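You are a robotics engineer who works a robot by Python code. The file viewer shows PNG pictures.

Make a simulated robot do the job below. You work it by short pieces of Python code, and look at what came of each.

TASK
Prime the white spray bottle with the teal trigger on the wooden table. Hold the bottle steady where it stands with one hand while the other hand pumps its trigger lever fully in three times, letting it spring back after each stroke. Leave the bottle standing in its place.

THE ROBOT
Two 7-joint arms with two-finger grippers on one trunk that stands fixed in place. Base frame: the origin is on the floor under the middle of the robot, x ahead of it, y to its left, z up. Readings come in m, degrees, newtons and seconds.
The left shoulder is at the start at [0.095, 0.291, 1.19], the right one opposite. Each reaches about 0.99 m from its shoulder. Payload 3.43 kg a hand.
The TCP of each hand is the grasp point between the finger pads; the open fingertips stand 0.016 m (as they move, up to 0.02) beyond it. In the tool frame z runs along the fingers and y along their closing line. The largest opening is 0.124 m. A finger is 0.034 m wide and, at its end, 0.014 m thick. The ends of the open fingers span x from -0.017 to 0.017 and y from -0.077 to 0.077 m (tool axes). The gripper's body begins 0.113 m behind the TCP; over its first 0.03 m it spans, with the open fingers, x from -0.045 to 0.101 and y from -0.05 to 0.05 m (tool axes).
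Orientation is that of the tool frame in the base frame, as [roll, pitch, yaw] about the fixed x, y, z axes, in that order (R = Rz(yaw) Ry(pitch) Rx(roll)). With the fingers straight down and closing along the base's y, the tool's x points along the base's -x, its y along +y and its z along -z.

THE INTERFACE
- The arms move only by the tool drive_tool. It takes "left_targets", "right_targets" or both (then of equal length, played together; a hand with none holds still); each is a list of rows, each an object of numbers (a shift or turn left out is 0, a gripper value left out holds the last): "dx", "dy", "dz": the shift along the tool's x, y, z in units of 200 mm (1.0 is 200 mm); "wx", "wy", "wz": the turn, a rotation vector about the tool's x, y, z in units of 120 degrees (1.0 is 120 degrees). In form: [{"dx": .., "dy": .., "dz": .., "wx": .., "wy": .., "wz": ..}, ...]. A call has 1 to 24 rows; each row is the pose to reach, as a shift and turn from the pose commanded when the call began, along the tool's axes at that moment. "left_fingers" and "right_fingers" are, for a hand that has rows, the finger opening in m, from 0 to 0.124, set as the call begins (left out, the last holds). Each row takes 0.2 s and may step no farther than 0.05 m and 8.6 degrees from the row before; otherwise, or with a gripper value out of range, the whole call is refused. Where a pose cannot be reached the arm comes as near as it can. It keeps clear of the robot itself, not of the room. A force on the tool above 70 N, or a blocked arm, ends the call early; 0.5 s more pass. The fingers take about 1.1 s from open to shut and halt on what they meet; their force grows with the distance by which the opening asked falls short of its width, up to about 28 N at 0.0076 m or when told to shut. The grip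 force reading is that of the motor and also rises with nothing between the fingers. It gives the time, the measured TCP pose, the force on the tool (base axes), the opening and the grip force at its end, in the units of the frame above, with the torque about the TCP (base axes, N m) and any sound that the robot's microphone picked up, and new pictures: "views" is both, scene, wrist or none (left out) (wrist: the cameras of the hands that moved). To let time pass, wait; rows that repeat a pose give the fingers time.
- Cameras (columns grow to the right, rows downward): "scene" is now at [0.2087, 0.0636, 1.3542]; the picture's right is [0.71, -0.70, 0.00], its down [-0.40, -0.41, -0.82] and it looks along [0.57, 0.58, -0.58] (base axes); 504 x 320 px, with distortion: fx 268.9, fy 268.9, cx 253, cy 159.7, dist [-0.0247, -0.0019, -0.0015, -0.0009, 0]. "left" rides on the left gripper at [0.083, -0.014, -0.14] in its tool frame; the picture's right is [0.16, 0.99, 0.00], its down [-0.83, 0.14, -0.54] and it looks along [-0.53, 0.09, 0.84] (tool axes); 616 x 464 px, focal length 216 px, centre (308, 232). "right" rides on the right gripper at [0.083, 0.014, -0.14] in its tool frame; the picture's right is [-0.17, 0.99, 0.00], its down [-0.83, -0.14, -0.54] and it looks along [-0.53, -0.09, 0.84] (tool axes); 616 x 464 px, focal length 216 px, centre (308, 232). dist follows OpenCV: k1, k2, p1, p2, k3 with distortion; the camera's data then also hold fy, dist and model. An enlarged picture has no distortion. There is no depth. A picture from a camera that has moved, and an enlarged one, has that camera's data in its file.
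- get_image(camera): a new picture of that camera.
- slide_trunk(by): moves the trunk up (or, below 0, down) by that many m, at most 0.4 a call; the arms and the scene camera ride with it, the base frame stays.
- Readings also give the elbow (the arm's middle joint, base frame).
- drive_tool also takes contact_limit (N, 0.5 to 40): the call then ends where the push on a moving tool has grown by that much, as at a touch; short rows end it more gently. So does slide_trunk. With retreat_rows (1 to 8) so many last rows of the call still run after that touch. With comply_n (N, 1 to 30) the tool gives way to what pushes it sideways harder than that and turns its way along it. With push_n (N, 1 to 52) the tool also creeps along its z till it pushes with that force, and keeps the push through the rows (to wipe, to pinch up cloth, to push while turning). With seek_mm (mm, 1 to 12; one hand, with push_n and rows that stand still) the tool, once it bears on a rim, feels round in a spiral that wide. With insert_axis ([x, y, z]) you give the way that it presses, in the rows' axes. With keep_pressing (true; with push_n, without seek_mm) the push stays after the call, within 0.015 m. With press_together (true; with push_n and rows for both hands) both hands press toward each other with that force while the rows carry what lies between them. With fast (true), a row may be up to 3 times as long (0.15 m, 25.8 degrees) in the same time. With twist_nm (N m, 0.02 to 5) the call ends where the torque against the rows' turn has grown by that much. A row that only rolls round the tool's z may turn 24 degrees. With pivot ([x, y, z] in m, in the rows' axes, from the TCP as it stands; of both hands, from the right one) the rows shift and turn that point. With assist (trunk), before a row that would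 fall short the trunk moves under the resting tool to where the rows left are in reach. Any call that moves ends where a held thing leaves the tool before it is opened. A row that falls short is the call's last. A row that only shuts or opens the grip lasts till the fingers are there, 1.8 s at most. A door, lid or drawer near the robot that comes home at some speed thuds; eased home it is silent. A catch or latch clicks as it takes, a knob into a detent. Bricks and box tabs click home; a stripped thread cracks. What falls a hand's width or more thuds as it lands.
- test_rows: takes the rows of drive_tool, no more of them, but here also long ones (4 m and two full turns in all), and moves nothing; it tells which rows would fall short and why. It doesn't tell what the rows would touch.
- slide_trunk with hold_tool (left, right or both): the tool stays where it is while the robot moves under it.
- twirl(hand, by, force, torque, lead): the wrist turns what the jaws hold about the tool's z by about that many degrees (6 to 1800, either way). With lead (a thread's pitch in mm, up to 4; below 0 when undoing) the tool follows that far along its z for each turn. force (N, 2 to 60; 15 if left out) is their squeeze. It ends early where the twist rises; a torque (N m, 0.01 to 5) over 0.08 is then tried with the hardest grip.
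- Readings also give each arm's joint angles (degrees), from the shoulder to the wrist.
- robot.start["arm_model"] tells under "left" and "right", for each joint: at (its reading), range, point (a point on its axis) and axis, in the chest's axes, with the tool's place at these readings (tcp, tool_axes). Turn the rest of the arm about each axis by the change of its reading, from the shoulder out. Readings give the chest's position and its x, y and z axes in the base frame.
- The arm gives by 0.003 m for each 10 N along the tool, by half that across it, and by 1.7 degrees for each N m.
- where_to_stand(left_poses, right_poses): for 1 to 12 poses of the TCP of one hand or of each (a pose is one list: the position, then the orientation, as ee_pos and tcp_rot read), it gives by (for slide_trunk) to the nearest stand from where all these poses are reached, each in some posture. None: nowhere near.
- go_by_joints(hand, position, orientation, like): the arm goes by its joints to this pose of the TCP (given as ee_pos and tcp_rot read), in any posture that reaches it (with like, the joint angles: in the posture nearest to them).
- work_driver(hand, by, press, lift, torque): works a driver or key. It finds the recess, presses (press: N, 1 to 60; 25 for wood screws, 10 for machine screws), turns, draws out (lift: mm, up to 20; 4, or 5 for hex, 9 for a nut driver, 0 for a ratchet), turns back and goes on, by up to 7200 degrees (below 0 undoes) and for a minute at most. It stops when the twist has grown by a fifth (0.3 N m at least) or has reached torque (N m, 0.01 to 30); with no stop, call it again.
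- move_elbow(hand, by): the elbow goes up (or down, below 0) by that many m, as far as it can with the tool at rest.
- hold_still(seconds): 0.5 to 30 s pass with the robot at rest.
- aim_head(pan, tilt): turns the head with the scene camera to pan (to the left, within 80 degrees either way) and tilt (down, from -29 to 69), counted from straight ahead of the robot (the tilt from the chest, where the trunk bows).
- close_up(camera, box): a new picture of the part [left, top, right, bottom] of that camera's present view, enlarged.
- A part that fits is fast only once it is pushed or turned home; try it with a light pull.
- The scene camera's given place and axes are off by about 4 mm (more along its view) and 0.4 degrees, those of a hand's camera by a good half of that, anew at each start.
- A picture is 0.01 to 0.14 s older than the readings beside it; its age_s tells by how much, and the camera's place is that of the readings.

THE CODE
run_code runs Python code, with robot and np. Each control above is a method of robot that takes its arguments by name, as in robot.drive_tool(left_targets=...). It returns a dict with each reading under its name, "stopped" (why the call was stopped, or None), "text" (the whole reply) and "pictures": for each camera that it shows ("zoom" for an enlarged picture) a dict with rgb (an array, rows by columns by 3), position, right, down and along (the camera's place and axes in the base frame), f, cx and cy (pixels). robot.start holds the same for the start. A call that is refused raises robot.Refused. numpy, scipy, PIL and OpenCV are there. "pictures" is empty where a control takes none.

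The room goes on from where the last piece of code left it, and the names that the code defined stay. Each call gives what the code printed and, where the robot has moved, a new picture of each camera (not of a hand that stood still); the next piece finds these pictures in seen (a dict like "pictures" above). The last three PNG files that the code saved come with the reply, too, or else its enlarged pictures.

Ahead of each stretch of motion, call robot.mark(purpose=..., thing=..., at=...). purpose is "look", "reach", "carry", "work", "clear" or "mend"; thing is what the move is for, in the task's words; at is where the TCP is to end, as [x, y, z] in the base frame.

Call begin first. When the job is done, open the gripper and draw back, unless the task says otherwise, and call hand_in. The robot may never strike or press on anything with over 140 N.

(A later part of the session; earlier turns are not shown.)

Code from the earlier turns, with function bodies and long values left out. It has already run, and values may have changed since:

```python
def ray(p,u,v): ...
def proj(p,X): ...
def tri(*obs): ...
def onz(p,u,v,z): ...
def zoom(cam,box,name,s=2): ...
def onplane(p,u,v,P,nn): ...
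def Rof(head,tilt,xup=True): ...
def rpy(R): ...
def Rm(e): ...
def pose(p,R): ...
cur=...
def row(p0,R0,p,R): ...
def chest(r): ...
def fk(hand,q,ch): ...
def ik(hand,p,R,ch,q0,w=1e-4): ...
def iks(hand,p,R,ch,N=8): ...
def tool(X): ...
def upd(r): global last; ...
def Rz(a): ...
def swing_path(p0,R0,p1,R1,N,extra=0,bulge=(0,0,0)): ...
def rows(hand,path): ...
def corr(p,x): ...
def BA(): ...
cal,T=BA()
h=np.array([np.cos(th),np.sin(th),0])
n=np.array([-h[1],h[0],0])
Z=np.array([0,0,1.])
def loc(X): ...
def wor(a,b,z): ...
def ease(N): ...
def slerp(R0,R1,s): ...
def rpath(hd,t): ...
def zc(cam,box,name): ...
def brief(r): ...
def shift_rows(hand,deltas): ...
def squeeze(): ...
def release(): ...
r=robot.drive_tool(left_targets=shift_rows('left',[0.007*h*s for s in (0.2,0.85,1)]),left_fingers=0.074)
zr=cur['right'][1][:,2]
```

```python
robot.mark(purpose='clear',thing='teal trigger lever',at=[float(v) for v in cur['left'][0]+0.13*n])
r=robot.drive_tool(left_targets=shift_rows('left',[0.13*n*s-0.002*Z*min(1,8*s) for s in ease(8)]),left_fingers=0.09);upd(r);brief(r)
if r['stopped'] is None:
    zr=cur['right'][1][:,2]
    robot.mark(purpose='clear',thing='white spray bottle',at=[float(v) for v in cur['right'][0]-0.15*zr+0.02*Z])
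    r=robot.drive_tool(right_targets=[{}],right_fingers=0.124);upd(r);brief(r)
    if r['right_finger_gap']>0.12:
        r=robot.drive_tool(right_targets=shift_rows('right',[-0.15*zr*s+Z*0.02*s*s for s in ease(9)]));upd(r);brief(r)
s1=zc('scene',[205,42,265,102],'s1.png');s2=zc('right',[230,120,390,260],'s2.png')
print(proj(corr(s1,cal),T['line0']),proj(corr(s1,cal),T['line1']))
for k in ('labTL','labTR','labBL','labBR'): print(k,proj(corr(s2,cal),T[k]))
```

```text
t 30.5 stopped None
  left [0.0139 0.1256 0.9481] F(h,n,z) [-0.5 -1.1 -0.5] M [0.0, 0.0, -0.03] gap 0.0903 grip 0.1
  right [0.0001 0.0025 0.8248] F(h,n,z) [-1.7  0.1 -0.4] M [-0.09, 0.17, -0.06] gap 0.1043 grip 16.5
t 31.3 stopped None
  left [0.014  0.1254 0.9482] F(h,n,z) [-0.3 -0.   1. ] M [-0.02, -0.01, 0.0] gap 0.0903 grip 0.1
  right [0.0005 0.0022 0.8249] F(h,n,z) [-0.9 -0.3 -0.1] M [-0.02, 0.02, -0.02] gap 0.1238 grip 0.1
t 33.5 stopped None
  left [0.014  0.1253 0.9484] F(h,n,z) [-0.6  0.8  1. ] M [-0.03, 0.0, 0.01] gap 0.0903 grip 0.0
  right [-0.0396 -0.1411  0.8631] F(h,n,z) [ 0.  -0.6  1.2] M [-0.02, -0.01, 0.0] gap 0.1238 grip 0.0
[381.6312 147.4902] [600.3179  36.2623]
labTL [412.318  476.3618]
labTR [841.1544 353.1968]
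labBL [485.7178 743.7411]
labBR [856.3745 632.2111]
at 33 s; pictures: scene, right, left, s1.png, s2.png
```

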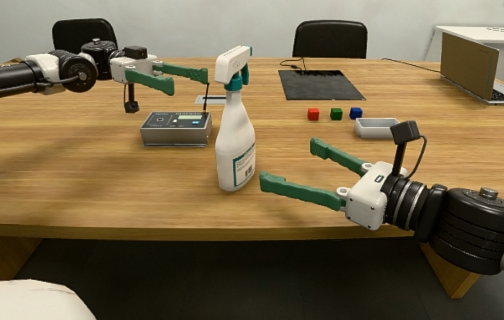

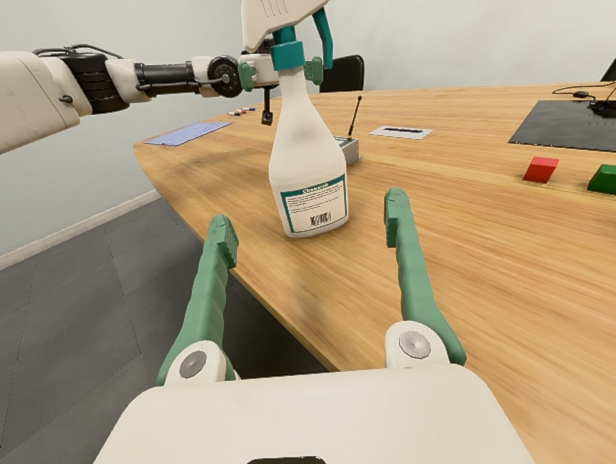

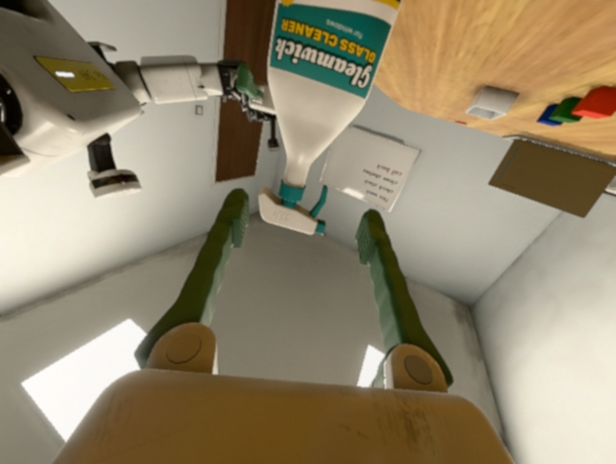

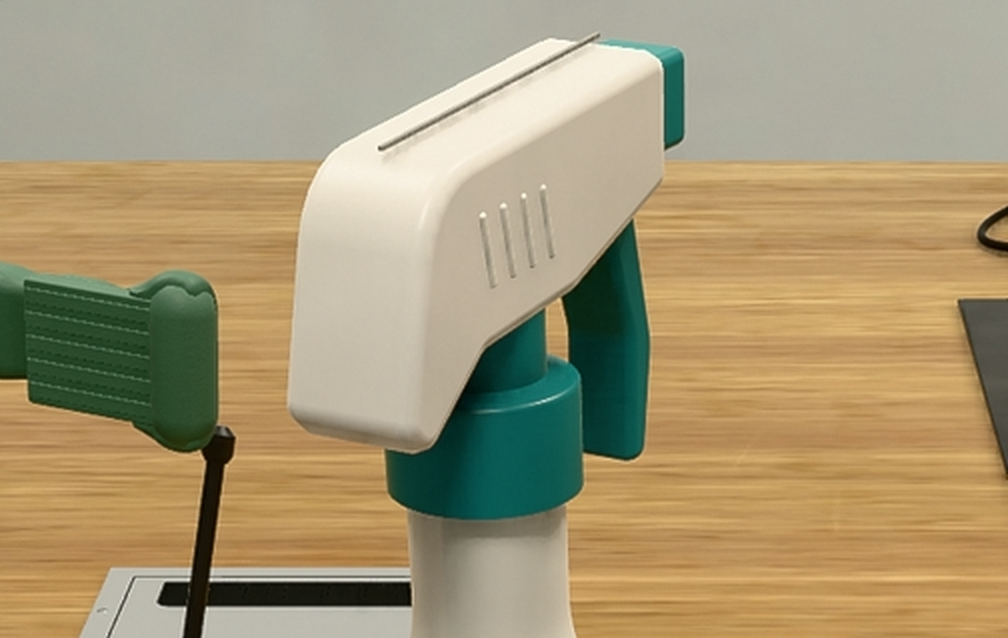

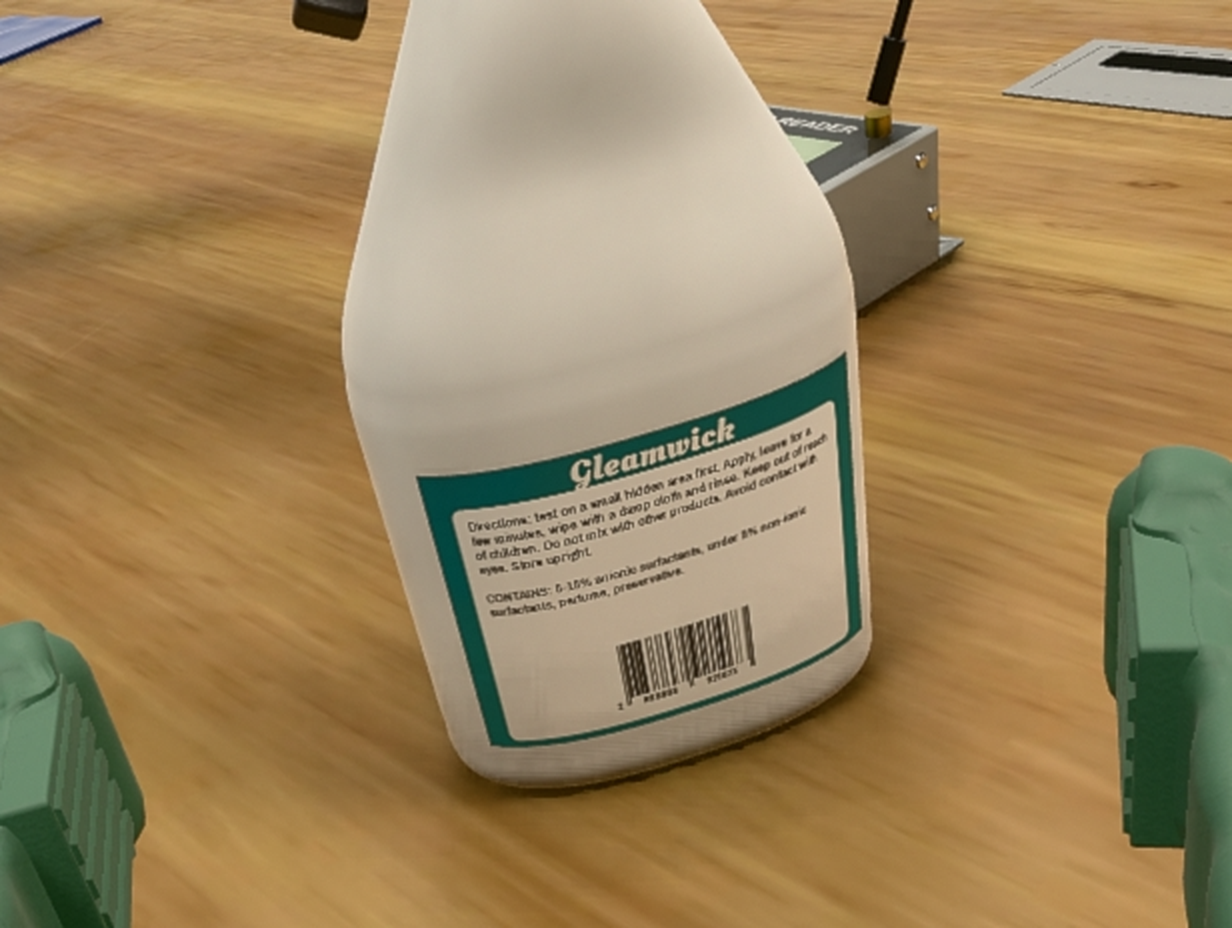

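Request:
hand_in()

```text
Handed in.
```

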